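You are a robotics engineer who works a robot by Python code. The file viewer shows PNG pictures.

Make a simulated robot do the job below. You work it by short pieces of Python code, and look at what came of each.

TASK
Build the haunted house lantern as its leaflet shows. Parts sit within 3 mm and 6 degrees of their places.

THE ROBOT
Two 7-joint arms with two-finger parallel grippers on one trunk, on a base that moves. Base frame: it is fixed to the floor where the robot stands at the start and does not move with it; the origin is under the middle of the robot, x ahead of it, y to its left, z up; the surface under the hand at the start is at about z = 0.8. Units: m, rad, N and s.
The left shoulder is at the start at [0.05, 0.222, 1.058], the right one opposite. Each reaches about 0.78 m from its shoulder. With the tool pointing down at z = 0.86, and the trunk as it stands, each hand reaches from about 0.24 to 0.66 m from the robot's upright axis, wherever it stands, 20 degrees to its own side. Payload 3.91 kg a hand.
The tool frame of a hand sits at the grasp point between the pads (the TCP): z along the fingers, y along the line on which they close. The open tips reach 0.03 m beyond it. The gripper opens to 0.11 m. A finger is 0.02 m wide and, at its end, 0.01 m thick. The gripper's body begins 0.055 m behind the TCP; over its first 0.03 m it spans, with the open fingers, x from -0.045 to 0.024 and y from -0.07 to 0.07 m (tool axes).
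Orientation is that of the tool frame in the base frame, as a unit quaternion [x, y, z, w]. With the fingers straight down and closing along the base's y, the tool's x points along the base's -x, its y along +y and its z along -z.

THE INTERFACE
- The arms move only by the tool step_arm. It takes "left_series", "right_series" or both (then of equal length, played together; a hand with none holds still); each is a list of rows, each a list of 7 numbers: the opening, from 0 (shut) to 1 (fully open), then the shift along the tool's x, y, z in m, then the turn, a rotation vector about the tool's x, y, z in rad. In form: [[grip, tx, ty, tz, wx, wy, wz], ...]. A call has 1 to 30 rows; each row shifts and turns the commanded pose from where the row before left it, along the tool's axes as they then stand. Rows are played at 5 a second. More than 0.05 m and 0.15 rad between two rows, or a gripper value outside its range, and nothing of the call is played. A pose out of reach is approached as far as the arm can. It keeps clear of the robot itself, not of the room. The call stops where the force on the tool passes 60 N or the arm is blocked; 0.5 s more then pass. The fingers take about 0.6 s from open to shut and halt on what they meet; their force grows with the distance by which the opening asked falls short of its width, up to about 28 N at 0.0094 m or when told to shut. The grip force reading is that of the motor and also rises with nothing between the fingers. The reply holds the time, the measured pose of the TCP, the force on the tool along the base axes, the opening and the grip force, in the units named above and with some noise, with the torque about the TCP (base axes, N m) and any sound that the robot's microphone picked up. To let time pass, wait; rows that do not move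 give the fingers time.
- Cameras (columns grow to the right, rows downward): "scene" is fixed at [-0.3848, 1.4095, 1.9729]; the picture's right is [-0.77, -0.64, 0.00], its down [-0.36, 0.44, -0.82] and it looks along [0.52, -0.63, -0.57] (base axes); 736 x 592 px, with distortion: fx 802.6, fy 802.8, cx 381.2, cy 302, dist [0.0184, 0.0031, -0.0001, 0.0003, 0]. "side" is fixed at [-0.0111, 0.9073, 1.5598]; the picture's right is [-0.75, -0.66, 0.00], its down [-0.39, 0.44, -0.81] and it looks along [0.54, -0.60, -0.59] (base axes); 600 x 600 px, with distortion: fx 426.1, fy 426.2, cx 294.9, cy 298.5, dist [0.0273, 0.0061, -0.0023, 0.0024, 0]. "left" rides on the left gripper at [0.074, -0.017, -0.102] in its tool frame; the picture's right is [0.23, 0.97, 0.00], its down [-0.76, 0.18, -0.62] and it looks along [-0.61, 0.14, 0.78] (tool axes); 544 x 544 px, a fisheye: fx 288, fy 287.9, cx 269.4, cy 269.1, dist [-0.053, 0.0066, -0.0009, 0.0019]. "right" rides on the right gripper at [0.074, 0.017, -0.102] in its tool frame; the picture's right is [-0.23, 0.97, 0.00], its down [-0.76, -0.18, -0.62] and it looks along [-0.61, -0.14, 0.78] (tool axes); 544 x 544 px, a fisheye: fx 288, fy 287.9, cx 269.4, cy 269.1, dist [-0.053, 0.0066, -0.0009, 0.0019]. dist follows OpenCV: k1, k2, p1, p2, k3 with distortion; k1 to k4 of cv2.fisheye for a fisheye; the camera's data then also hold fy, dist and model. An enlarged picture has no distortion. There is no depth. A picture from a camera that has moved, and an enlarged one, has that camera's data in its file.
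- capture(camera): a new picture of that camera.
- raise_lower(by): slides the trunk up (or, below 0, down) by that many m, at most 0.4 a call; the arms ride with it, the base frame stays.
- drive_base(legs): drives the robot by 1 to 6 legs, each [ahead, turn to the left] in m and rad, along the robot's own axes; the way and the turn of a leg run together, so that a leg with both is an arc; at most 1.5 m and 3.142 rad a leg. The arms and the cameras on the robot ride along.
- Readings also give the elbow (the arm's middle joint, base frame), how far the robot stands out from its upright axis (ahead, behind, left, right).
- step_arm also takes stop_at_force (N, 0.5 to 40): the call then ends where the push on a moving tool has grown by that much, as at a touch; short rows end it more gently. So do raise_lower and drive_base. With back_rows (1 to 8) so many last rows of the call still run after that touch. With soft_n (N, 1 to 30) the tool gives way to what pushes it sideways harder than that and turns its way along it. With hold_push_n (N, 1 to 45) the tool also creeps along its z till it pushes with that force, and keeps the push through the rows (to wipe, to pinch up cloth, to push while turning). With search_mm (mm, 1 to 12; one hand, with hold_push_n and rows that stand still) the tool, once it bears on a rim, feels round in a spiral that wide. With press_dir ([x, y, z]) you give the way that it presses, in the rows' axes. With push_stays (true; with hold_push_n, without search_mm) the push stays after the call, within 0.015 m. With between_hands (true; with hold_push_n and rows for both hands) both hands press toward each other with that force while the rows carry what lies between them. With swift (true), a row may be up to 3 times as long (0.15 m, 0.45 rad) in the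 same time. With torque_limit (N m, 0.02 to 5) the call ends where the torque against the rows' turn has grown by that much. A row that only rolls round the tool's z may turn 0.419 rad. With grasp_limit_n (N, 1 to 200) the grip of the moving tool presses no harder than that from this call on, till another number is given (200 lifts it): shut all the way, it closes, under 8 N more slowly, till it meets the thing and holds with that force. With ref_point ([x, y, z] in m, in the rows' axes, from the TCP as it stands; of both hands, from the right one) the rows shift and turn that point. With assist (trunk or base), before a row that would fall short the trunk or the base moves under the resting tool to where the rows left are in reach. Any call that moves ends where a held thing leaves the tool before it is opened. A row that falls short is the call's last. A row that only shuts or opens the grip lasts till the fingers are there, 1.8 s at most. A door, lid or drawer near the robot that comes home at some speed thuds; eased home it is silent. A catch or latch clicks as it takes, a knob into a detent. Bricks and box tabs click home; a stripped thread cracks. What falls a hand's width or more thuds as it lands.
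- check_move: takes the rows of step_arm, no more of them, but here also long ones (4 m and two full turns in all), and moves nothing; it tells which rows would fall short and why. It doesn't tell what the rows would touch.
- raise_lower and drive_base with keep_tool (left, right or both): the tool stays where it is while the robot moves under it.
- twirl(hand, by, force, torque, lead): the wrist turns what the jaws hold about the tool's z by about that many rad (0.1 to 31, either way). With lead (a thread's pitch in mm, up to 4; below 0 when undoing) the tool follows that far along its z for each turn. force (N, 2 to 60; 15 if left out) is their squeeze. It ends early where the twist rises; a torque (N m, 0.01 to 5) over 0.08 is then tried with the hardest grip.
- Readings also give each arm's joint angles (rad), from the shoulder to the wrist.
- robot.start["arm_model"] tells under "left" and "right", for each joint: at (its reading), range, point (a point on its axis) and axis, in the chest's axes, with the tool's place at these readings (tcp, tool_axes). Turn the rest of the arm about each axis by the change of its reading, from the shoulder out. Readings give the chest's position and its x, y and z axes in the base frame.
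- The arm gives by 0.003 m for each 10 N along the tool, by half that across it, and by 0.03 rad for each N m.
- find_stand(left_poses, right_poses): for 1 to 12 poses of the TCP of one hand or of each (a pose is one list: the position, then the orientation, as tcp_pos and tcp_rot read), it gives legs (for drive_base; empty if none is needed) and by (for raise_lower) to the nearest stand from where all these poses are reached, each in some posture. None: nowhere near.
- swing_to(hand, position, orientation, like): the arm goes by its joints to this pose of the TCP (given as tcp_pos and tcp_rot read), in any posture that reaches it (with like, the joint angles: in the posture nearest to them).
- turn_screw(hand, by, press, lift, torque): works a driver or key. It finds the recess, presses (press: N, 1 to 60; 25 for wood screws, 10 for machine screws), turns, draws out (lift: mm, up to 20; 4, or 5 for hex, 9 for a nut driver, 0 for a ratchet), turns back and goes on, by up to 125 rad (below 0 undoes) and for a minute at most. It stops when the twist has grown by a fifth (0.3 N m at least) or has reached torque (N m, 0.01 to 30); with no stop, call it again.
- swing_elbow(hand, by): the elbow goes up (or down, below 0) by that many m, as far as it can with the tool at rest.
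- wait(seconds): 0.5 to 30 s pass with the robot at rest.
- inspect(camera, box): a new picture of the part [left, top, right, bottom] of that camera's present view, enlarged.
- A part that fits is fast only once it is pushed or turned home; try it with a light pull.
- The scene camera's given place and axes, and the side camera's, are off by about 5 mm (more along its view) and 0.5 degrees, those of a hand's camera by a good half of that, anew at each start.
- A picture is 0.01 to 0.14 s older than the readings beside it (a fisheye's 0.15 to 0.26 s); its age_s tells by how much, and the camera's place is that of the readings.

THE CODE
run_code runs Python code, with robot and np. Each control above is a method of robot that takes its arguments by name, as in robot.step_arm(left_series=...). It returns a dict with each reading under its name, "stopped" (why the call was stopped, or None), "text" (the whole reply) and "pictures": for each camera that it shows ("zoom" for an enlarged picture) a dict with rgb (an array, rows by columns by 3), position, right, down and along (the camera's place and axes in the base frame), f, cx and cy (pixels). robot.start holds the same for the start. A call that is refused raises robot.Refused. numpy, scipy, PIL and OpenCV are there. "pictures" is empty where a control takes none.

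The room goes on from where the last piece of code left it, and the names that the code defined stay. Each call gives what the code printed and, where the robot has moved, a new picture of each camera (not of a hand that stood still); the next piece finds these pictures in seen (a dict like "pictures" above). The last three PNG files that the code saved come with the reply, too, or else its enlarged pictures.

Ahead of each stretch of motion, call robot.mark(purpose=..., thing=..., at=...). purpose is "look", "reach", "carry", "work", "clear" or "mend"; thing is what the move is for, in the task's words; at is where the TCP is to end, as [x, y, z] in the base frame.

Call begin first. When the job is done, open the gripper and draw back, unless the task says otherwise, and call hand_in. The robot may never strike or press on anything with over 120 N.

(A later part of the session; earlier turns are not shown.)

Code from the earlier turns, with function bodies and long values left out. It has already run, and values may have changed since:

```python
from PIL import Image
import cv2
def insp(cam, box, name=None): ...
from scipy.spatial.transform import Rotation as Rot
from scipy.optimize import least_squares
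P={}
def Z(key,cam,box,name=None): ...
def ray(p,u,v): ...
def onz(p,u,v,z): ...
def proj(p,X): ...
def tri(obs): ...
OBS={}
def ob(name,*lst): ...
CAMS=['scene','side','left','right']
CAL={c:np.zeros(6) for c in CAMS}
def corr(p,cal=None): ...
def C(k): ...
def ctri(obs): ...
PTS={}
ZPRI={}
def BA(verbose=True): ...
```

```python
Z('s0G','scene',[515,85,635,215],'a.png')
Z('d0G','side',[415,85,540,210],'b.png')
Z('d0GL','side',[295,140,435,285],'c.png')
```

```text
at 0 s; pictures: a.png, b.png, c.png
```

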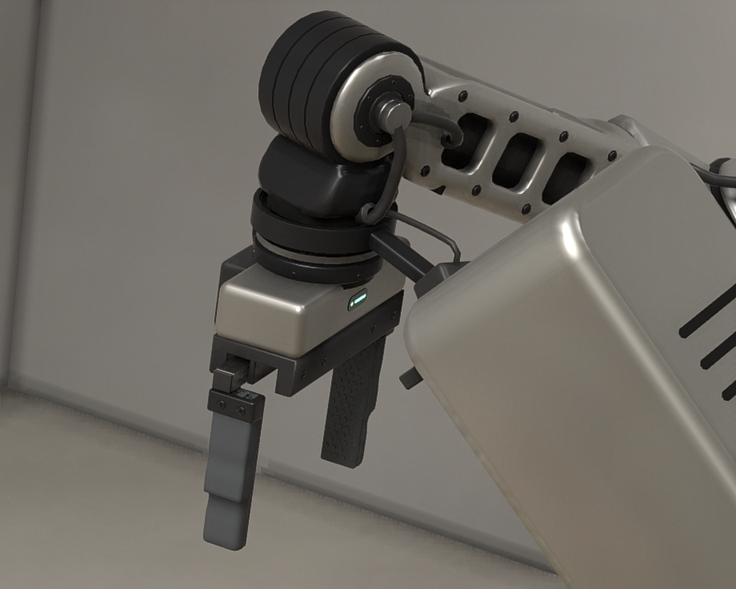

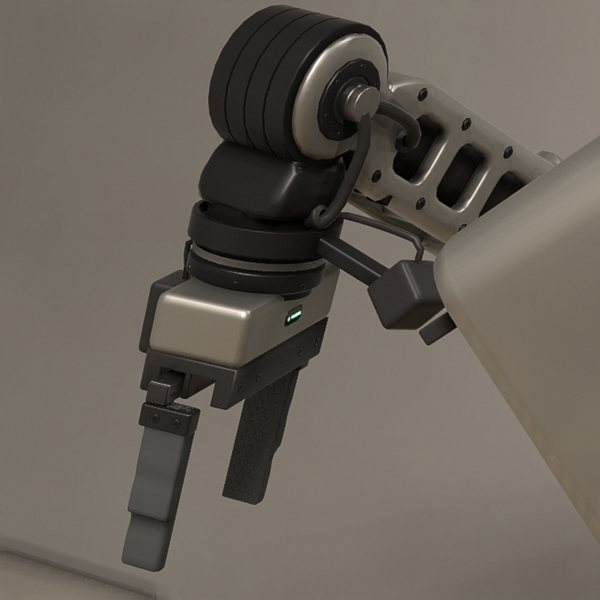

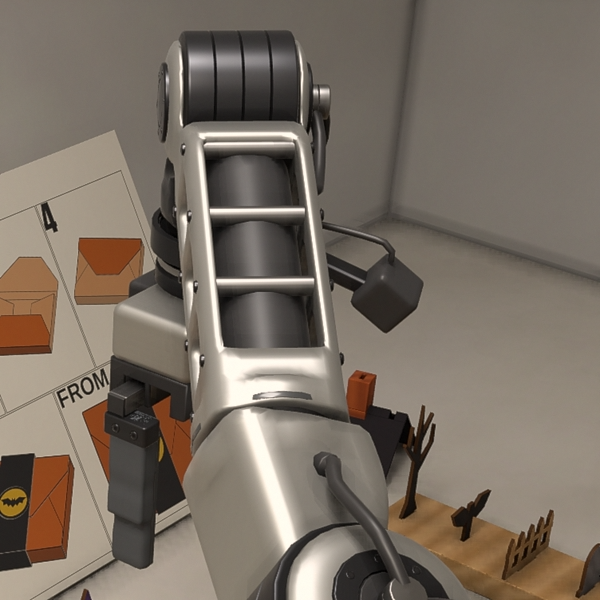

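```python
def fray(p,u,v):
    K=np.array([[p['f'],0,p['cx']],[0,p['fy'],p['cy']],[0,0,1]])
    xd=np.array([(u-p['cx'])/p['f'],(v-p['cy'])/p['fy']]);td=np.linalg.norm(xd);th=td
    k=p['dist']
    for _ in range(20): th=td/(1+k[0]*th**2+k[1]*th**4+k[2]*th**6+k[3]*th**8)
    d=np.sin(th)*(xd[0]*np.array(p['right'])+xd[1]*np.array(p['down']))/max(td,1e-9)+np.cos(th)*np.array(p['along'])
    return np.array(p['position']),d
S=robot.start
def pose(r,h): return np.array(r[h+'_tcp_pos']),Rot.from_quat(r[h+'_tcp_rot'])
pr,Rr=pose(S,'right')
pf=S['pictures']['right']
for uv in [(65,388),(493,342),(78,363),(486,307),(68,395),(44,465),(528,430),(500,358)]:
    o,d=fray(pf,*uv);o=Rr.inv().apply(o-pr);d=Rr.inv().apply(d)
    print(uv,o+d*(0.024-o[0])/d[0])
def draw(p,segs,name,col=(0,255,0),scale=1,img=None):
    im=p['rgb'].copy() if img is None else img
    if scale!=1 and img is None: im=cv2.resize(im,None,fx=scale,fy=scale,interpolation=cv2.INTER_CUBIC)
    for s in segs:
        uv=(proj(p,np.array(s))+0.5)*scale-0.5
        if len(uv)==1: cv2.circle(im,tuple(np.round(uv[0]*16).astype(int)),32,col,1,cv2.LINE_AA,4)
        else: cv2.polylines(im,[np.round(uv*16).astype(np.int32)],False,col,1,cv2.LINE_AA,4)
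    if name: Image.fromarray(im).save(name)
    return im
def boxsegs(lo,hi,T=lambda x:x):
    import itertools
    c=np.array(list(itertools.product(*zip(lo,hi))))
    return [T(c[[i,j]]) for i in range(8) for j in range(i+1,8) if bin(i^j).count('1')==1]
T=lambda x:Rr.apply(x)+pr
segs=boxsegs([-.024,-.055,-.105],[.024,.055,-.055],T)+boxsegs([-.01,.055,-.03],[.01,.065,.03],T)+[T(np.array([[0,0,-.19]])),T(np.array([[.074,.017,-.102]]))]
draw(C('d0G'),segs,'a.png');draw(C('s0G'),segs,'b.png');
```

```text
(65, 388) [ 0.024  -0.0563 -0.0736]
(493, 342) [ 0.024   0.0561 -0.074 ]
(78, 363) [ 0.024  -0.0547 -0.0639]
(486, 307) [ 0.024   0.0595 -0.0641]
(68, 395) [ 0.024  -0.0535 -0.0758]
(44, 465) [ 0.024  -0.055  -0.1002]
(528, 430) [ 0.024   0.0558 -0.0966]
(500, 358) [ 0.024   0.0559 -0.0785]
at 0 s; pictures: a.png, b.png
```

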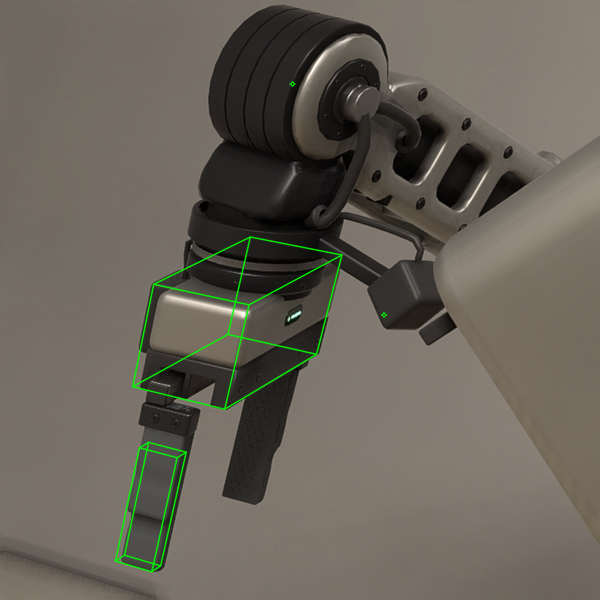

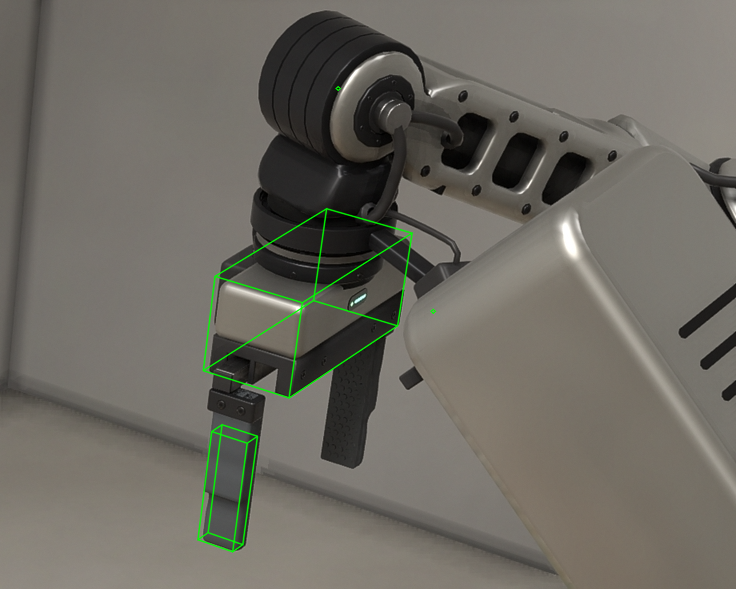

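```python
def ortho(p,O,e1,e2,r1,r2,res=0.00025,grid=0.01,name=None,gain=1.0):
    # image x -> e1 (r1 range), image y down -> -e2 (r2 range)
    a=np.arange(r1[0],r1[1],res);b=np.arange(r2[1],r2[0],-res)
    A,B=np.meshgrid(a,b)
    X=np.array(O)+A[...,None]*np.array(e1)+B[...,None]*np.array(e2)
    uv=proj(p,X.reshape(-1,3)).reshape(A.shape+(2,)).astype(np.float32)
    im=cv2.remap(p['rgb'],uv[...,0],uv[...,1],cv2.INTER_CUBIC)
    if gain!=1: im=(255*(im/255.)**(1/gain)).astype(np.uint8)
    raw=im.copy()
    if grid:
        ov=im.copy()
        for g in np.arange(np.ceil(r1[0]/grid-1e-6),r1[1]/grid)*grid:
            x=int(round((g-r1[0])/res));cv2.line(ov,(x,0),(x,im.shape[0]),(0,255,255),1)
            cv2.putText(im,'%d'%round(g*1000),(x+2,10),0,0.33,(255,0,0),1);cv2.putText(ov,'%d'%round(g*1000),(x+2,10),0,0.33,(255,0,0),1)
        for g in np.arange(np.ceil(r2[0]/grid-1e-6),r2[1]/grid)*grid:
            y=int(round((r2[1]-g)/res));cv2.line(ov,(0,y),(im.shape[1],y),(0,255,255),1)
            cv2.putText(im,'%d'%round(g*1000),(1,y-2),0,0.33,(255,0,0),1);cv2.putText(ov,'%d'%round(g*1000),(1,y-2),0,0.33,(255,0,0),1)
        im=cv2.addWeighted(im,0.72,ov,0.28,0)
    if name: Image.fromarray(im).save(name)
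    return im if grid else raw
for nm,a,b in [('g_nr',(54,218),(128,159)),('g_nl',(456,129),(467,265)),('g_fr',(83,486),(212,427)),('g_fl',(415,423),(474,490))]:
    print(nm,ctri([('r0base',)+a,('l0base',)+b]))
Z('r0base2','right',[312,122,407,202])
Z('l0base2','left',[62,80,152,165])
Cb=np.mean([PTS[n] for n in ['sc_nr','sc_nl','sc_fr','sc_fl']],0)
vy=PTS['sc_nl']-PTS['sc_nr']+PTS['sc_fl']-PTS['sc_fr'];vx=PTS['sc_fl']-PTS['sc_nl']+PTS['sc_fr']-PTS['sc_nr']
print(Cb,np.degrees(np.arctan2(-vy[0],vy[1])),np.degrees(np.arctan2(vx[1],vx[0])),np.linalg.norm(vx)/2,np.linalg.norm(vy)/2)
yb=np.radians(-1.42);ex=np.array([np.cos(yb),np.sin(yb),0]);ey=np.array([-np.sin(yb),np.cos(yb),0]);ez=np.array([0,0,1.])
for k,n in [('r0base2','a.png'),('l0base2','b.png')]:
    ortho(C(k),[Cb[0],Cb[1],0.815],-ey,ex,(-.095,.095),(-.075,.075),0.0002,name=n,gain=1.3)
```

```text
g_nr (array([ 0.3884, -0.089 ,  0.8153]), array([0.4122, 0.4122]))
g_nl (array([0.393, 0.081, 0.815]), array([0.5133, 0.5133]))
g_fr (array([ 0.5185, -0.0921,  0.8171]), array([0.4271, 0.4271]))
g_fl (array([0.5226, 0.078 , 0.8154]), array([0.4006, 0.4006]))
[ 0.4558 -0.0059  0.8133] -1.3500512666854776 -1.4600897659153986 0.1427319590246727 0.18286575088172302
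at 0 s; pictures: a.png, b.png
```

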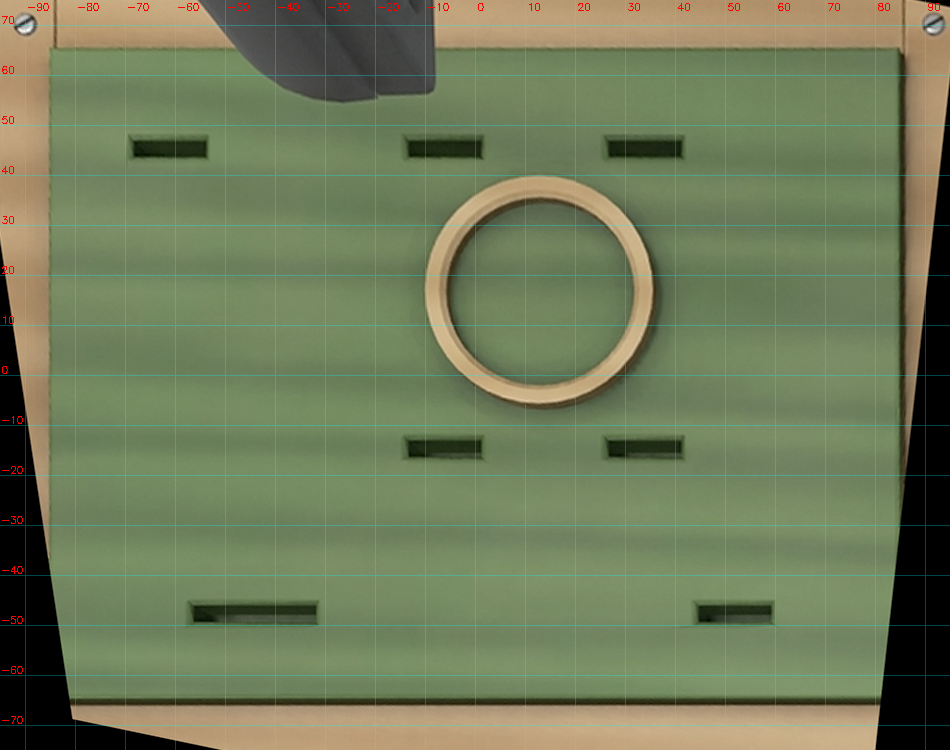

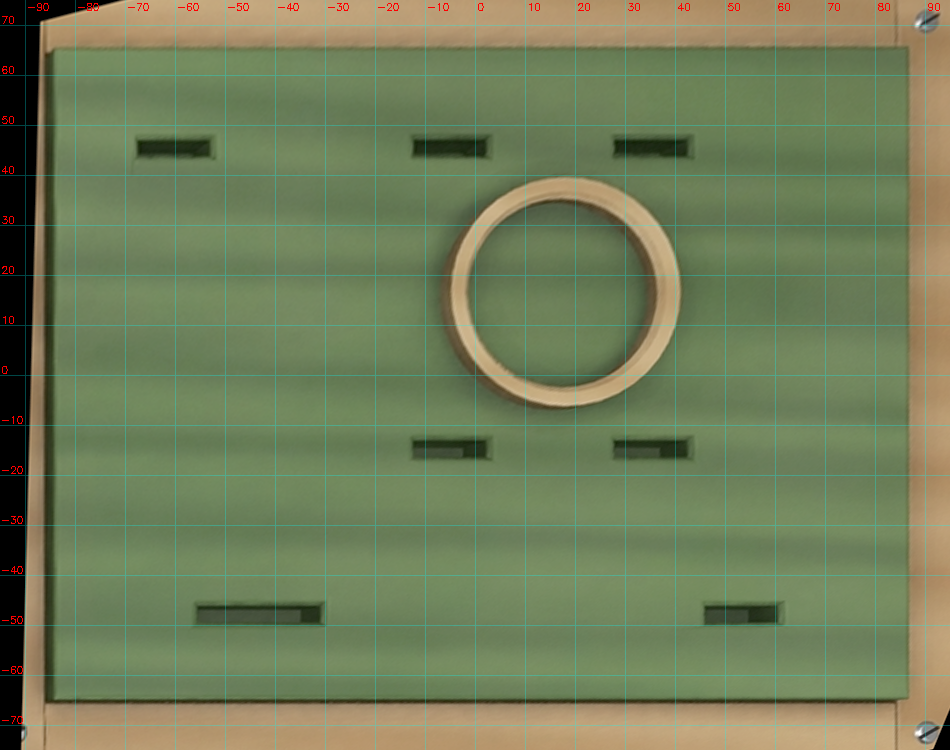

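```python
p=C('d0tea');dist=(PTS['tea']-p['position'])@p['along'];print('tea dia',153/p['f']*dist, p['f'],p['cx'],p['cy'])
def circ(c,r,n=60): 
    t=np.linspace(0,2*np.pi,n);return np.array(c)+np.stack([r*np.cos(t),r*np.sin(t),0*t],1)
tx,ty=PTS['tea'][:2]
draw(p,[circ([tx,ty,0.800],.018),circ([tx,ty,0.817],.018)],'c.png')
va=PTS['A_nl']-PTS['A_nr']+PTS['A_fl']-PTS['A_fr'];vb=PTS['A_fl']-PTS['A_nl']+PTS['A_fr']-PTS['A_nr']
print(np.degrees(np.arctan2(-va[0],va[1])),np.degrees(np.arctan2(vb[1],vb[0])),np.linalg.norm(va)/2,np.linalg.norm(vb)/2)
CA=np.mean([PTS[n] for n in ['A_nl','A_nr','A_fl','A_fr']],0);print(CA)
ya=np.radians(-1.3);ax=np.array([np.cos(ya),np.sin(ya),0]);ay=np.array([-np.sin(ya),np.cos(ya),0])
print((PTS['finB']-CA)@ax,(PTS['finB']-CA)@ay,(PTS['finF']-CA)@ax,(PTS['finF']-CA)@ay)
O=CA*[1,1,0]+[0,0,.8]
ims=[ortho(C(k),O+ax*(0.026-0.0015),-ay,ez,(-.065,.065),(0.01,.15),0.00025,gain=1.5) for k in ['s0A','d0A']]
Image.fromarray(np.hstack(ims)).save('a.png')
ims=[ortho(C(k),O+ax*(-0.078-0.0015),-ay,ez,(-.065,.065),(0.01,.10),0.00025,gain=1.5) for k in ['s0A','d0A']]
Image.fromarray(np.hstack(ims)).save('b.png')
```

```text
tea dia 0.03692061628558281 5110.9 1282.3 245.2
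-1.4911552520318754 -1.2317355362800908 0.13967193663739375 0.18881550408384207
[0.4805 0.1936 0.82  ]
0.07815491621855554 0.00039440304150937996 0.02617243622978551 0.0005925925397004712
at 0 s; pictures: c.png, a.png, b.png
```

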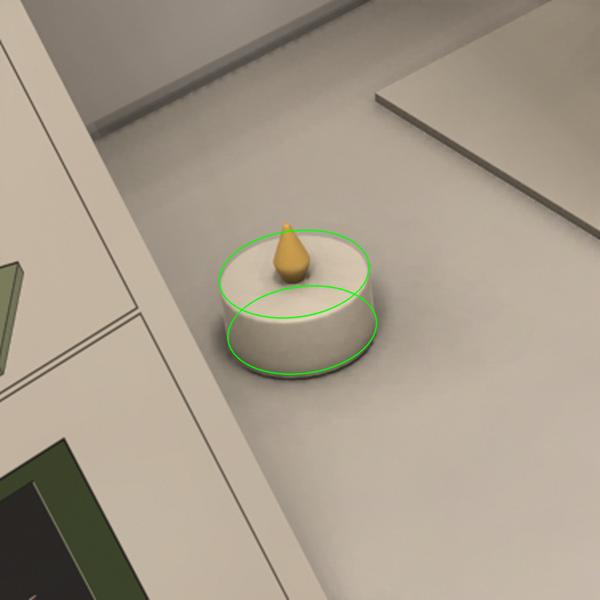

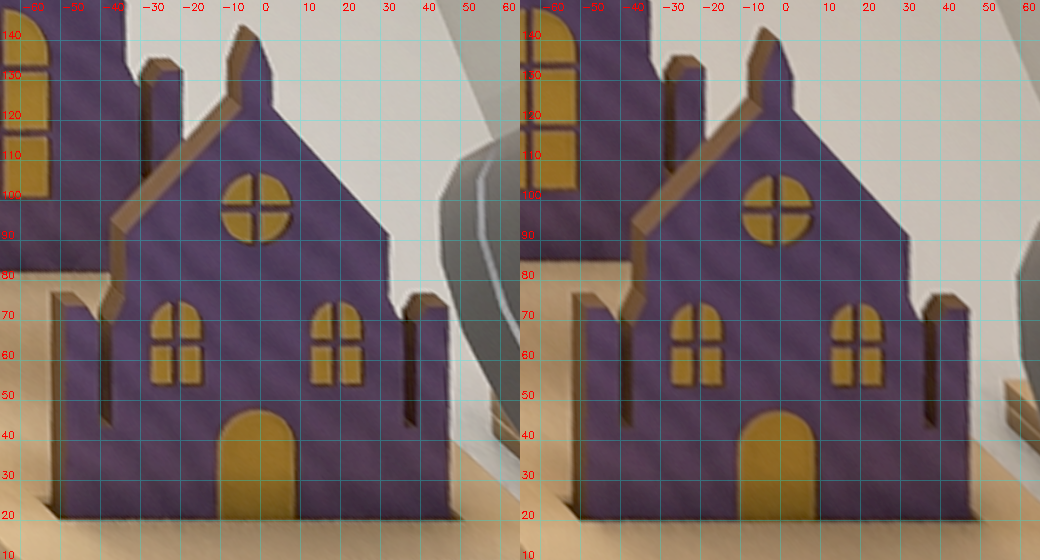

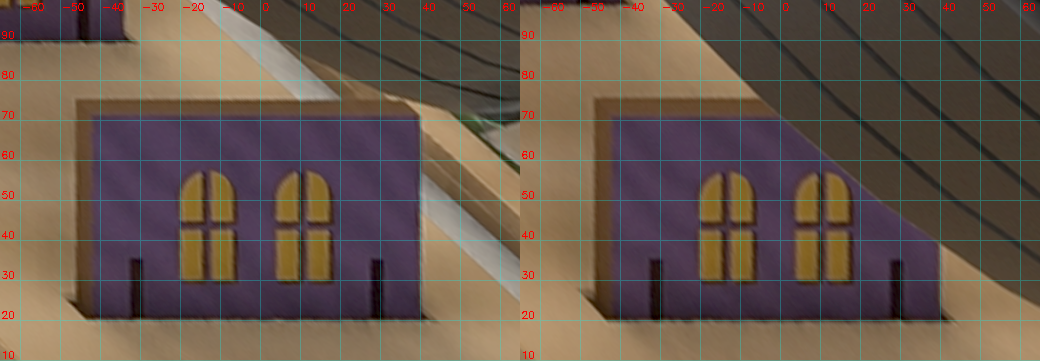

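```python
R0=Rot.from_quat([0,1,0,0])
def ori(yaw=0,tilt=0): return Rot.from_euler('z',yaw,degrees=True)*Rot.from_euler('y',-tilt,degrees=True)*R0
def P7(p,R): return [float(v) for v in list(p)+list(R.as_quat())]
for tilt in [25,30,35,40,45]:
    R=ori(0,tilt);tip=np.array([tx+0.006,ty,0.8115]);tcp=tip-R.apply([0,0,.03])
    r=robot.find_stand(left_poses=[P7(tcp,R)]);print(tilt,tcp,r['text'])
Z('s0K','scene',[470,340,736,592],'a.png')
Z('d0K','side',[370,340,600,600],'b.png')
```

```text
25 [0.8248 0.3175 0.8387] legs: [[0.0, 0.321], [0.2372, 0.0], [0.0, -0.321]]
by: 0.0
30 [0.8225 0.3175 0.8375] legs: [[0.225, 0.0]]
by: 0.0
35 [0.8203 0.3175 0.8361] legs: [[0.225, 0.0]]
by: 0.0
40 [0.8182 0.3175 0.8345] legs: [[0.225, 0.0]]
by: 0.0
45 [0.8163 0.3175 0.8327] legs: [[0.225, 0.0]]
by: 0.0
at 0 s; pictures: scene, side, a.png, b.png
```

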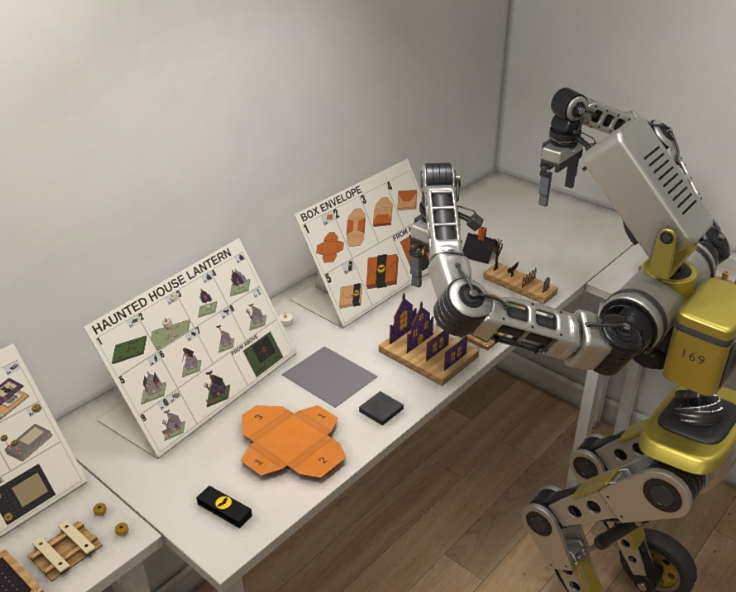

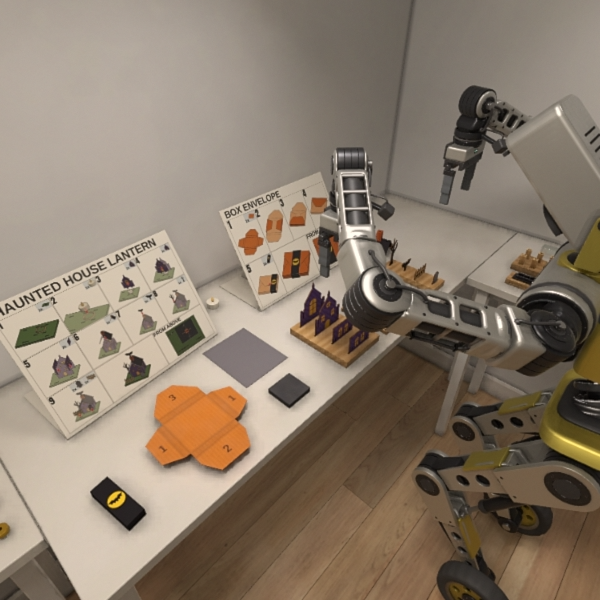

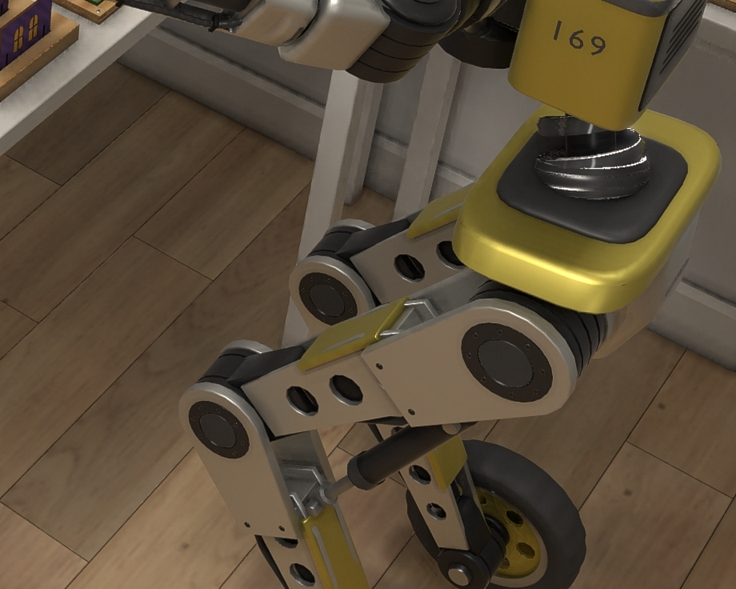

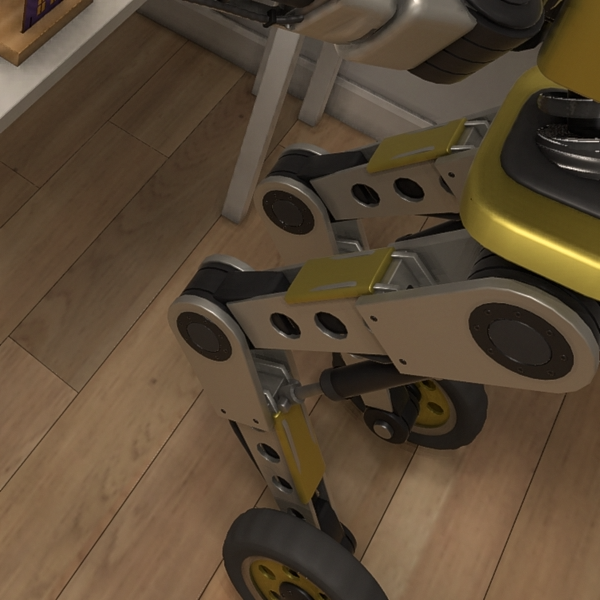

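```python
print('knee',ctri([('s0K',218,428),('d0K',203,335)]))
print('hip corner',ctri([('s0K',462,250),('d0K',470,225)]))
print('table edge',onz(C('s0K'),0,138,.8),onz(C('s0K'),130,32,.8))
def fk(h,q):
    m=S['arm_model'][h];R=Rot.identity();t=np.zeros(3);pts=[]
    for i in range(7):
        a=np.array(m['axis'][i]);c=np.array(m['point'][i]);Ri=Rot.from_rotvec(a*(q[i]-m['at'][i]))
        pts.append(R.apply(c)+t)
        t=R.apply(c-Ri.apply(c))+t;R=R*Ri
    return R.apply(m['tcp'])+t,R*Rot.from_matrix(np.array(m['tool_axes']).T),pts
def rowsfrom(p0,Ra,poses):
    rows=[]
    for p,R,g in poses:
        rows.append([float(g)]+[float(v) for v in Ra.inv().apply(p-p0)]+[float(v) for v in (Ra.inv()*R).as_rotvec()]);p0,Ra=p,R
    return rows
pl,Rl=pose(S,'left')
for tilt in [30,40]:
  for d in [0.12,0.14,0.16,0.18]:
    R=ori(0,tilt);tip=np.array([tx+0.006,ty,0.8115]);tcp=tip-R.apply([0,0,.03])-[d,0,0]
    r=robot.check_move(left_series=rowsfrom(pl,Rl,[(tcp-R.apply([0,0,.12]),R,.6),(tcp,R,.6)]));print(tilt,d,r['text'])
```

```text
knee (array([0.1542, 0.1619, 0.4245]), array([0.3381, 0.3381]))
hip corner (array([-0.0297,  0.1224,  0.7671]), array([0.8163, 0.8163]))
table edge [0.3575 0.2958 0.8   ] [0.3512 0.0818 0.8   ]
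30 0.12 every row is in reach
30 0.14 every row is in reach
30 0.16 every row is in reach
30 0.18 every row is in reach
40 0.12 every row is in reach
40 0.14 every row is in reach
40 0.16 every row is in reach
40 0.18 every row is in reach
at 0 s; pictures: scene, side
```

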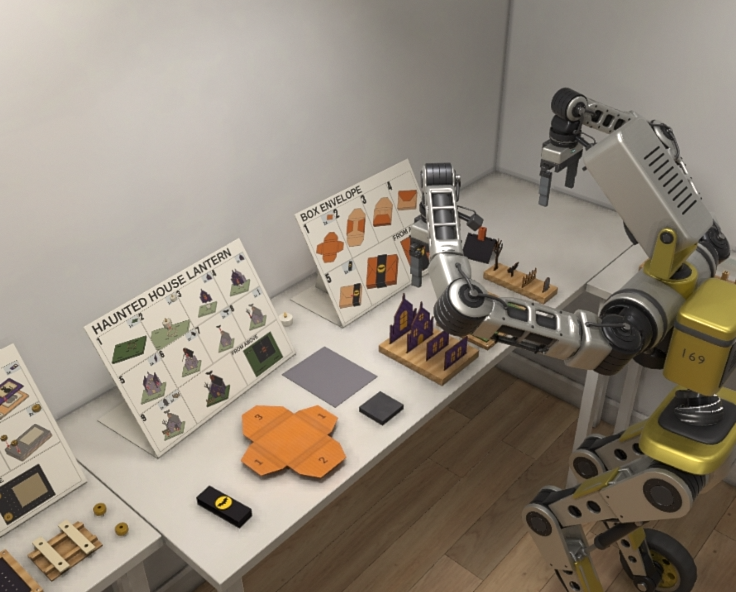

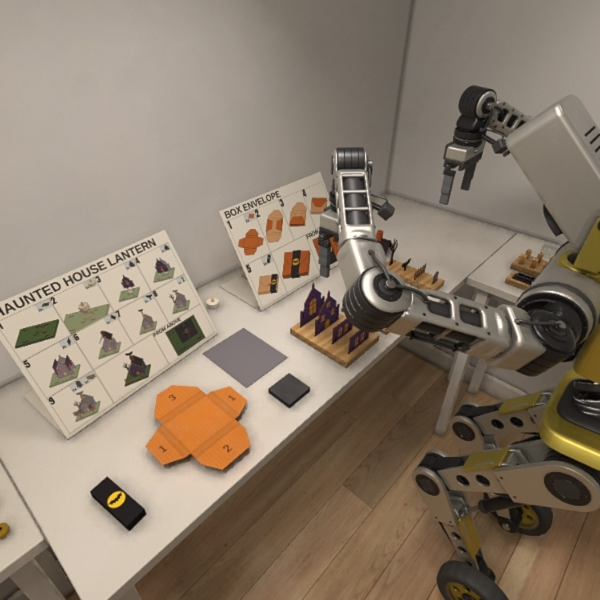

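```python
def chk(h,poses,d=0.0,start=None):
    p0,Ra=start or pose(S,h)
    r=robot.check_move(**{h+'_series':rowsfrom(p0,Ra,[(np.array(p)-[d,0,0],R,.5) for p,R in poses])});return r['text']
for d in [0.10,0.11]:
    R=ori(0,30);tip=np.array([tx+0.006,ty,0.8115]);tcp=tip-R.apply([0,0,.03]);print(d,chk('left',[(tcp-R.apply([0,0,.12]),R),(tcp,R)],d))
for d in [0.13]:
    print('tea',chk('left',[([.72,.318,1.0],ori(0,30)),([.47,-.01,.98],ori(-35,30)),([.463,-.015,.855],ori(-35,30))],d))
    print('back',chk('left',[([.558,.192,1.0],ori(89)),([.558,.192,.905],ori(89)),([.558,.192,1.05],ori(89)),([.50,-.02,1.0],ori(89)),([.50,-.02,.905],ori(89))],d))
    print('front',chk('left',[([.507,.192,1.0],ori(89)),([.507,.192,.905],ori(89)),([.507,.192,1.0],ori(89)),([.44,-.02,1.0],ori(89)),([.44,-.02,.905],ori(89))],d))
    print('side',chk('left',[([.4025,.195,1.0],ori(89)),([.4025,.195,.885],ori(89)),([.4025,.195,1.0],ori(89)),([.47,.017,1.0],ori(0)),([.47,.017,.895],ori(0))],d))
    print('side2',chk('left',[([.4545,.195,1.0],ori(89)),([.4545,.195,.885],ori(89)),([.4545,.195,1.04],ori(89)),([.47,-.057,1.04],ori(178)),([.47,-.057,.895],ori(178))],d))
    print('tomb',chk('right',[([.395,-.193,.98],ori(-91)),([.395,-.193,.865],ori(-91)),([.407,-.057,.9],ori(-91)),([.407,-.057,.86],ori(-91))],d))
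    print('fence',chk('right',[([.447,-.193,.98],ori(-91)),([.447,-.193,.865],ori(-91)),([.409,.039,.95],ori(-91)),([.409,.039,.86],ori(-91))],d))
    print('tree',chk('right',[([.55,-.193,.98],ori(-91)),([.55,-.193,.9],ori(-91)),([.502,.054,1.1],ori(-91)),([.502,.054,.9],ori(-91))],d))
    print('roof',chk('right',[([.647,-.273,.98],ori(25)),([.647,-.273,.89],ori(25)),([.47,-.02,1.08],ori(0)),([.47,-.02,.97],ori(0))],d))
    print('bat',chk('right',[([.5,-.193,.98],ori(-91)),([.5,-.193,.86],ori(-91)),([.47,-.02,1.06],ori(-91)),([.47,-.02,1.0],ori(-91))],d))
```

```text
0.1 left hand would fall short: row 2 (row 2: joint 7 at its end (1 is at the shoulder); short by 0.021 m and 0.0 rad; another posture of the arm reaches the last pose; with assist the robot looks for a place from which the rows are in reach)
0.11 left hand would fall short: row 2 (row 2: joint 7 at its end (1 is at the shoulder); short by 0.004 m and 0.0 rad; another posture of the arm reaches the last pose; with assist the robot looks for a place from which the rows are in reach)
tea every row is in reach
back every row is in reach
front every row is in reach
side every row is in reach
side2 left hand would fall short: row 4, 5 (row 4: the arm would meet the other arm; short by 0.012 m and 0.07 rad; another posture of the arm reaches the last pose; with assist the robot looks for a place from which the rows are in reach)
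tomb every row is in reach
fence every row is in reach
tree every row is in reach
roof every row is in reach
bat every row is in reach
at 0 s; pictures: scene, side
```

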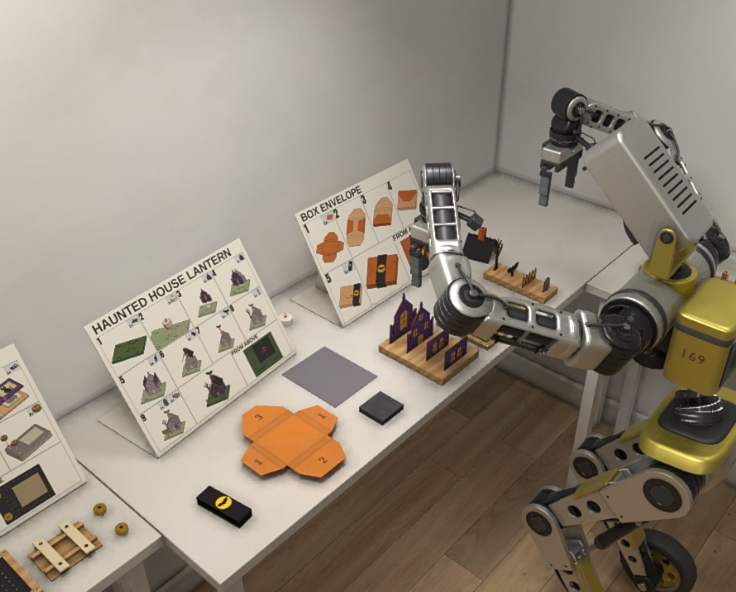

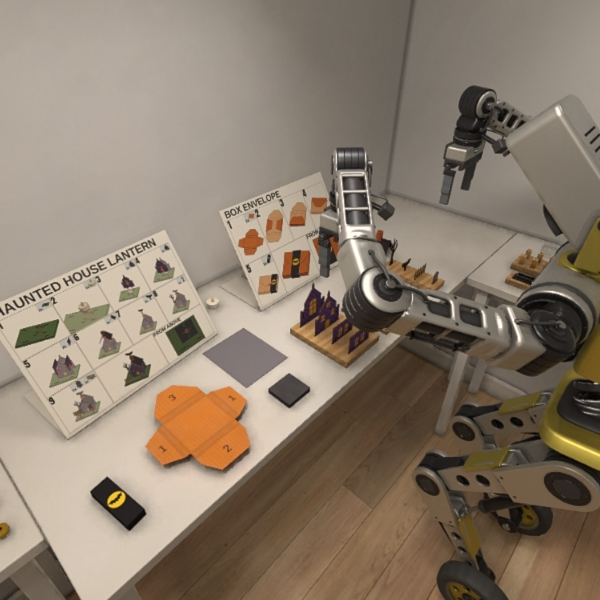

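```python
print(S['left_tcp_rot'],S['left_tcp_pos'])
print('ridge',onz(C('r0roof'),183,278,.853),onz(C('r0roof'),312,452,.853))
for d in [0.15]:
    print('side',chk('left',[([.4025,.195,1.0],ori(89)),([.4025,.195,.885],ori(89)),([.4025,.195,1.0],ori(89)),([.47,.017,1.0],ori(0)),([.47,.017,.895],ori(0))],d))
    print('tomb',chk('right',[([.47,-.26,1.06],ori(22)),([.395,-.193,.98],ori(-91)),([.395,-.193,.865],ori(-91)),([.407,-.057,.9],ori(-91)),([.407,-.057,.86],ori(-91))],d))
    print('fence',chk('right',[([.447,-.193,.98],ori(-91)),([.447,-.193,.865],ori(-91)),([.409,.039,.95],ori(-91)),([.409,.039,.86],ori(-91))],d))
    print('tea',chk('left',[([.72,.318,1.0],ori(0,30)),([.47,-.01,.98],ori(-35,30)),([.463,-.015,.855],ori(-35,30))],d))
    print('front',chk('left',[([.507,.192,1.0],ori(89)),([.507,.192,.905],ori(89)),([.507,.192,1.0],ori(89)),([.44,-.02,1.0],ori(89)),([.44,-.02,.905],ori(89))],d))
robot.mark(purpose='reach',thing='tealight',at=[0.8225,0.3175,0.8375])
r=robot.drive_base(legs=[[0.145,0.0]]);print(r['text'])
```

```text
[-0.001, 1.0, 0.0, 0.0] [0.4479, 0.2364, 1.0906]
ridge [ 0.6057 -0.2804  0.853 ] [ 0.6877 -0.263   0.853 ]
side left hand would fall short: row 2, 3 (row 2: joint 4 at its end (1 is at the shoulder); short by 0.058 m and 0.0 rad; another posture of the arm reaches the last pose; with assist the robot looks for a place from which the rows are in reach)
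tomb right hand would fall short: row 3, 4 (row 3: joint 4 at its end (1 is at the shoulder); short by 0.1 m and 0.0 rad; another posture of the arm reaches the last pose; with assist the robot looks for a place from which the rows are in reach)
fence every row is in reach
tea every row is in reach
front every row is in reach
t: 1.6
left_tcp_pos: [0.5948, 0.2375, 1.0909]
left_tcp_rot: [-0.003, 1.0, 0.0, 0.0]
left_ft_force: [0.9, 0.3, -0.9]
left_ft_torque: [-0.01, 0.02, -0.01]
left_gripper_width: 0.1101
left_grip_force: 0.1
left_joint angles: [1.986, 0.761, -1.428, 1.497, -1.278, 2.011, -2.316]
left_elbow: [0.4037, 0.4147, 1.1546]
right_tcp_pos: [0.526, -0.1416, 1.147]
right_tcp_rot: [-0.002, 1.0, 0.0, 0.002]
right_ft_force: [0.3, 0.6, -0.1]
right_ft_torque: [0.01, 0.0, 0.02]
right_gripper_width: 0.1099
right_grip_force: 0.0
right_joint angles: [2.166, 0.595, -1.414, 1.597, -1.018, 2.011, -1.972]
right_elbow: [0.4104, -0.3697, 1.2042]
trunk travel left (down, up): [-0.3, 0.182]
robot x, y, heading: [0.1461, 0.0006, 0.006]
stands out: [0.496, 0.293, 0.48, 0.438]
chest position: [0.1461, 0.0007, 1.0582]
chest axes: [[1.0, 0.0031, -0.0002], [-0.0031, 1.0, 0.0], [0.0002, 0.0, 1.0]]
at 2 s; pictures: scene, right, left, side
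```

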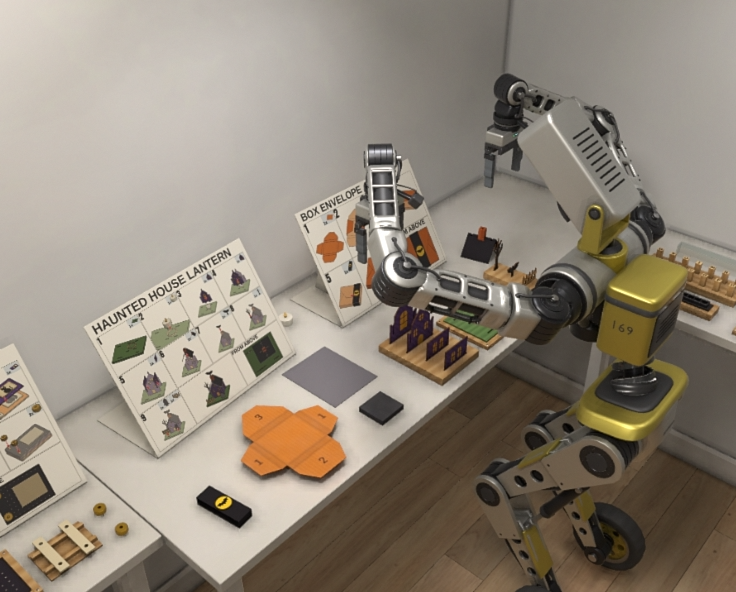

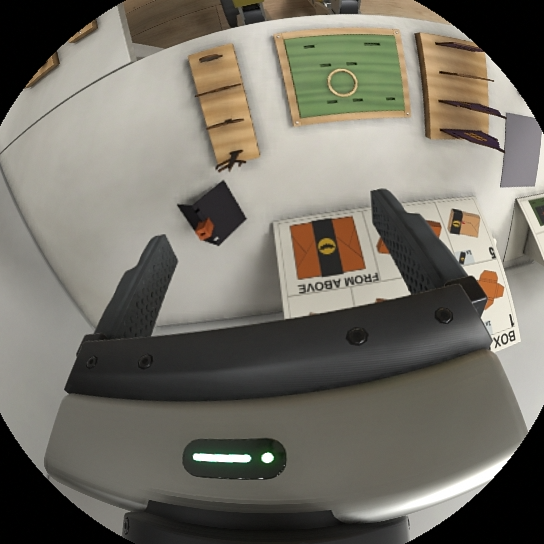

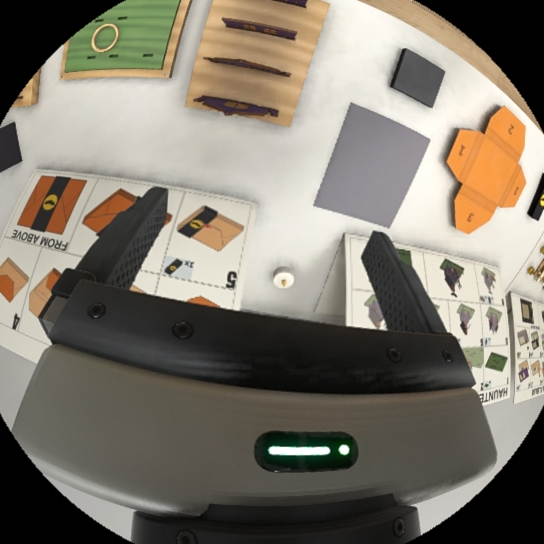

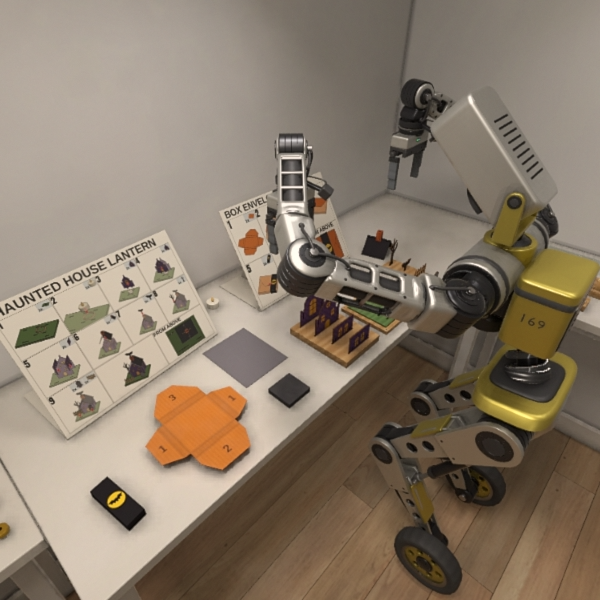

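```python
Z('l1tea','left',[238,195,358,315],'a.png')
Z('r1base','right',[270,22,415,135],'b.png')
Z('l1A','left',[150,0,335,135],'c.png')
```

```text
at 2 s; pictures: a.png, b.png, c.png
```

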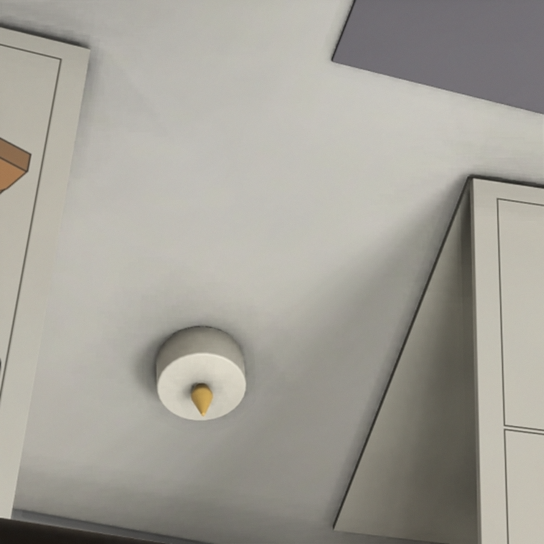

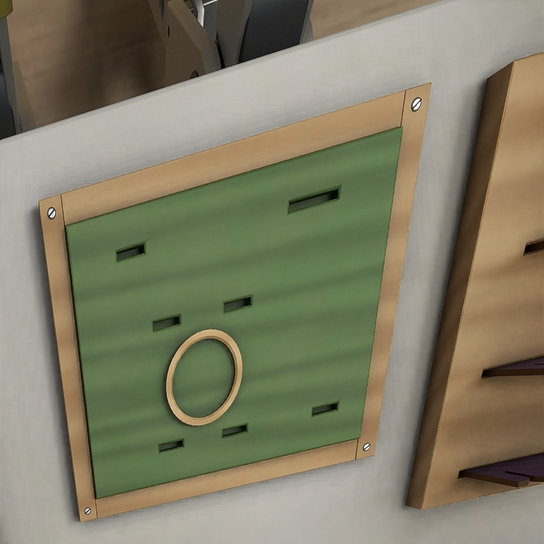

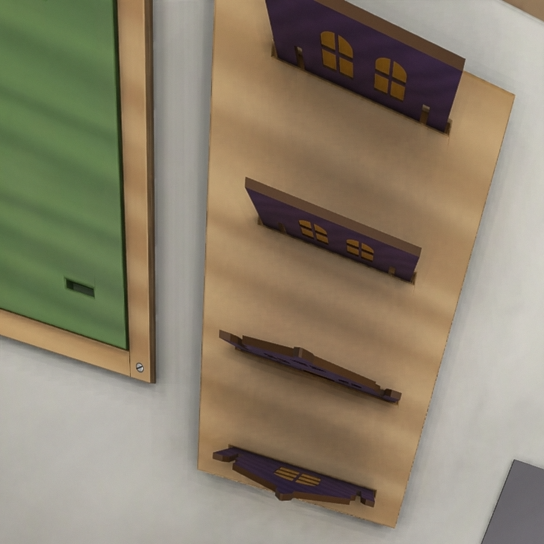

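```python
Z('r1roof','right',[168,165,258,255],'a.png')
Z('r1B','right',[165,40,285,175],'b.png')
Z('d1roof','side',[345,215,415,285],'c.png')
```

```text
at 2 s; pictures: a.png, b.png, c.png
```

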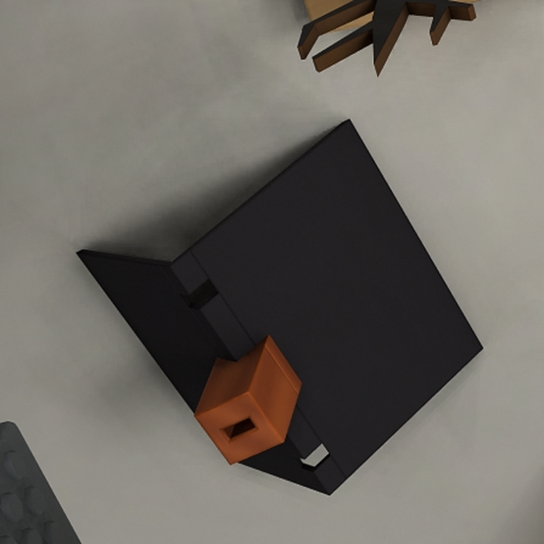

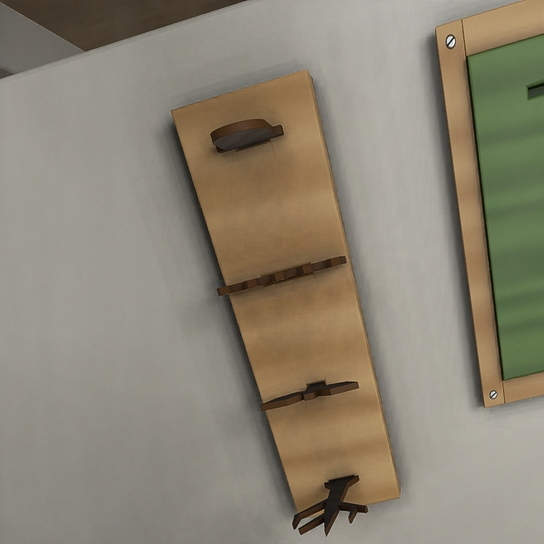

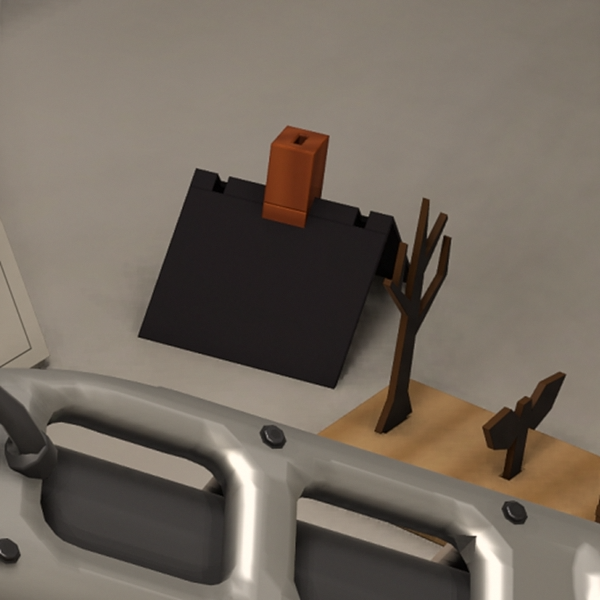

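```python
ob('tea',('l1tea',203,415.5))
ob('mat_fr',('l1tea',332.5,60.5))
ob('E_bl',('l1tea',89,47));ob('H_br',('l1tea',471,179))
ob('sc_nr',('r1base',51,213),('r1B',450.5,41.5));ob('sc_nl',('r1base',416,104));ob('sc_fr',('r1base',87.5,511),('r1B',493.5,394.5));ob('sc_fl',('r1base',366,447),('l1A',139.5,367.5))
ob('A_nl',('l1A',515,94));ob('A_fr',('l1A',198,468));ob('A_fl',('l1A',396,527))
ob('B_nr',('r1B',171,109));ob('B_nl',('r1B',308,70));ob('B_fl',('r1B',399,498))
ob('chim',('r1roof',240,428),('d1roof',301,140));ob('treetip',('r1roof',378,74),('d1roof',426,199))
ob('roof_nl',('r1roof',350,121),('d1roof',335,387),('s0B',223,292))
ob('roof_fl',('r1roof',483,348),('d1roof',138,336),('r0roof',441,304))
ob('roof_nr',('r1roof',77,252),('r0roof',70,230))
BA()
for k in ['l1tea','l1A','r1base','r1B','r1roof']: print(k,P[k]['position'],P[k]['along'])
```

```text
sc_nr [ 0.3811 -0.0975  0.8134] [0.2  0.51 0.08 0.06 0.22]
sc_nl [0.3856 0.0871 0.8127] [0.14 0.15 0.26 0.11 0.09 0.1 ]
sc_fr [ 0.5248 -0.101   0.8137] [0.3  0.08 0.13 0.11 0.2 ]
sc_fl [0.5296 0.0829 0.8129] [0.29 0.27 0.47 0.14 0.6 ]
A_nl [0.387  0.2665 0.8198] [0.24 0.16 0.89 0.49 0.35]
A_nr [0.3835 0.126  0.8194] [0.27 0.51 0.25 0.51]
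A_fl [0.5778 0.2622 0.8199] [0.28 0.27 0.32 0.3 ]
A_fr [0.5736 0.1212 0.8209] [0.38 0.44 0.41]
finB [0.5593 0.1925 0.941 ] [0.46 0.28 0.4  0.94]
finF [0.5069 0.194  0.941 ] [0.57 0.16 0.71 0.44]
B_nl [ 0.3761 -0.1628  0.8199] [0.5  0.4  0.38 0.34]
B_nr [ 0.3743 -0.2293  0.8202] [0.1  0.08 0.47 0.43]
B_fl [ 0.5672 -0.1682  0.82  ] [0.36 0.13 0.36]
treetip [ 0.5495 -0.1996  0.9176] [0.03 0.36 0.36 0.59 0.54]
chim [ 0.6469 -0.2764  0.8791] [0.46 0.26 0.4  0.33 0.11]
tea [0.8337 0.3195 0.8334] [0.08 0.28 0.37]
mat_nr [0.5197 0.3346 0.8017] [0.09 0.24 0.27 0.3 ]
E_tl [0.8556 0.2419 1.0669] [0.18 0.18]
E_tr [ 0.8423 -0.1785  1.0678] [1.11 1.1 ]
E_bl [0.7052 0.2461 0.8037] [0.49 1.4  0.6  0.69]
E_foot [0.9    0.2399 0.8002] [0.12 0.29 0.25 0.32]
H_tr [0.8734 0.4038 1.0662] [0.03 0.03]
H_br [0.7246 0.395  0.801 ] [0.76 0.59 0.91 0.56]
mat_fr [0.6908 0.3292 0.801 ] [0.16 0.43 0.37 0.57]
roof_nl [ 0.5954 -0.2368  0.8022] [0.26 0.35 0.2 ]
roof_fl [ 0.6777 -0.219   0.8013] [0.56 0.29 0.31]
roof_nr [ 0.6157 -0.3335  0.8026] [0.63 0.63]
scene [ -1.6107  -2.5514 -19.0566] [0.2145 0.0098 0.0107]
side [ 2.2528  5.5336 -5.4944] [ 0.1778 -0.1182 -0.0105]
left [ 1.2871  1.9724 -1.7735] [ 0.1018 -0.1541  0.1953]
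right [-2.491   2.4604 -3.1076] [ 0.4599 -0.0028  0.0626]
l1tea [0.5205 0.2197 1.193 ] [ 0.6076  0.1432 -0.7811]
l1A [0.5205 0.2197 1.193 ] [ 0.6076  0.1432 -0.7811]
r1base [ 0.4521 -0.1254  1.2467] [ 0.6082 -0.1379 -0.7817]
r1B [ 0.4521 -0.1254  1.2467] [ 0.6082 -0.1379 -0.7817]
r1roof [ 0.4521 -0.1254  1.2467] [ 0.6082 -0.1379 -0.7817]
at 2 s; pictures: none, as the robot has not moved
```

```python
import time
for i in range(5):
    r=robot.capture(camera='right');p=r['pictures']['right'];print(r.get('t'),p['position'],p['along'],r.get('right_tcp_pos'),r.get('right_tcp_rot'))
print(r['text'])
time.sleep(0.3)
r=robot.capture(camera='right');p=r['pictures']['right'];print(r.get('t'),p['position'],p['along'],r.get('right_tcp_pos'),r.get('right_tcp_rot'))
```

```text
None [ 0.4521 -0.1254  1.2467] [ 0.6082 -0.1379 -0.7817] None None
None [ 0.4521 -0.1254  1.2467] [ 0.6082 -0.1379 -0.7817] None None
None [ 0.4521 -0.1254  1.2467] [ 0.6082 -0.1379 -0.7817] None None
None [ 0.4521 -0.1254  1.2467] [ 0.6082 -0.1379 -0.7817] None None
None [ 0.4521 -0.1254  1.2467] [ 0.6082 -0.1379 -0.7817] None None
taken
None [ 0.4521 -0.1254  1.2467] [ 0.6082 -0.1379 -0.7817] None None
at 2 s; pictures: none, as the robot has not moved
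```

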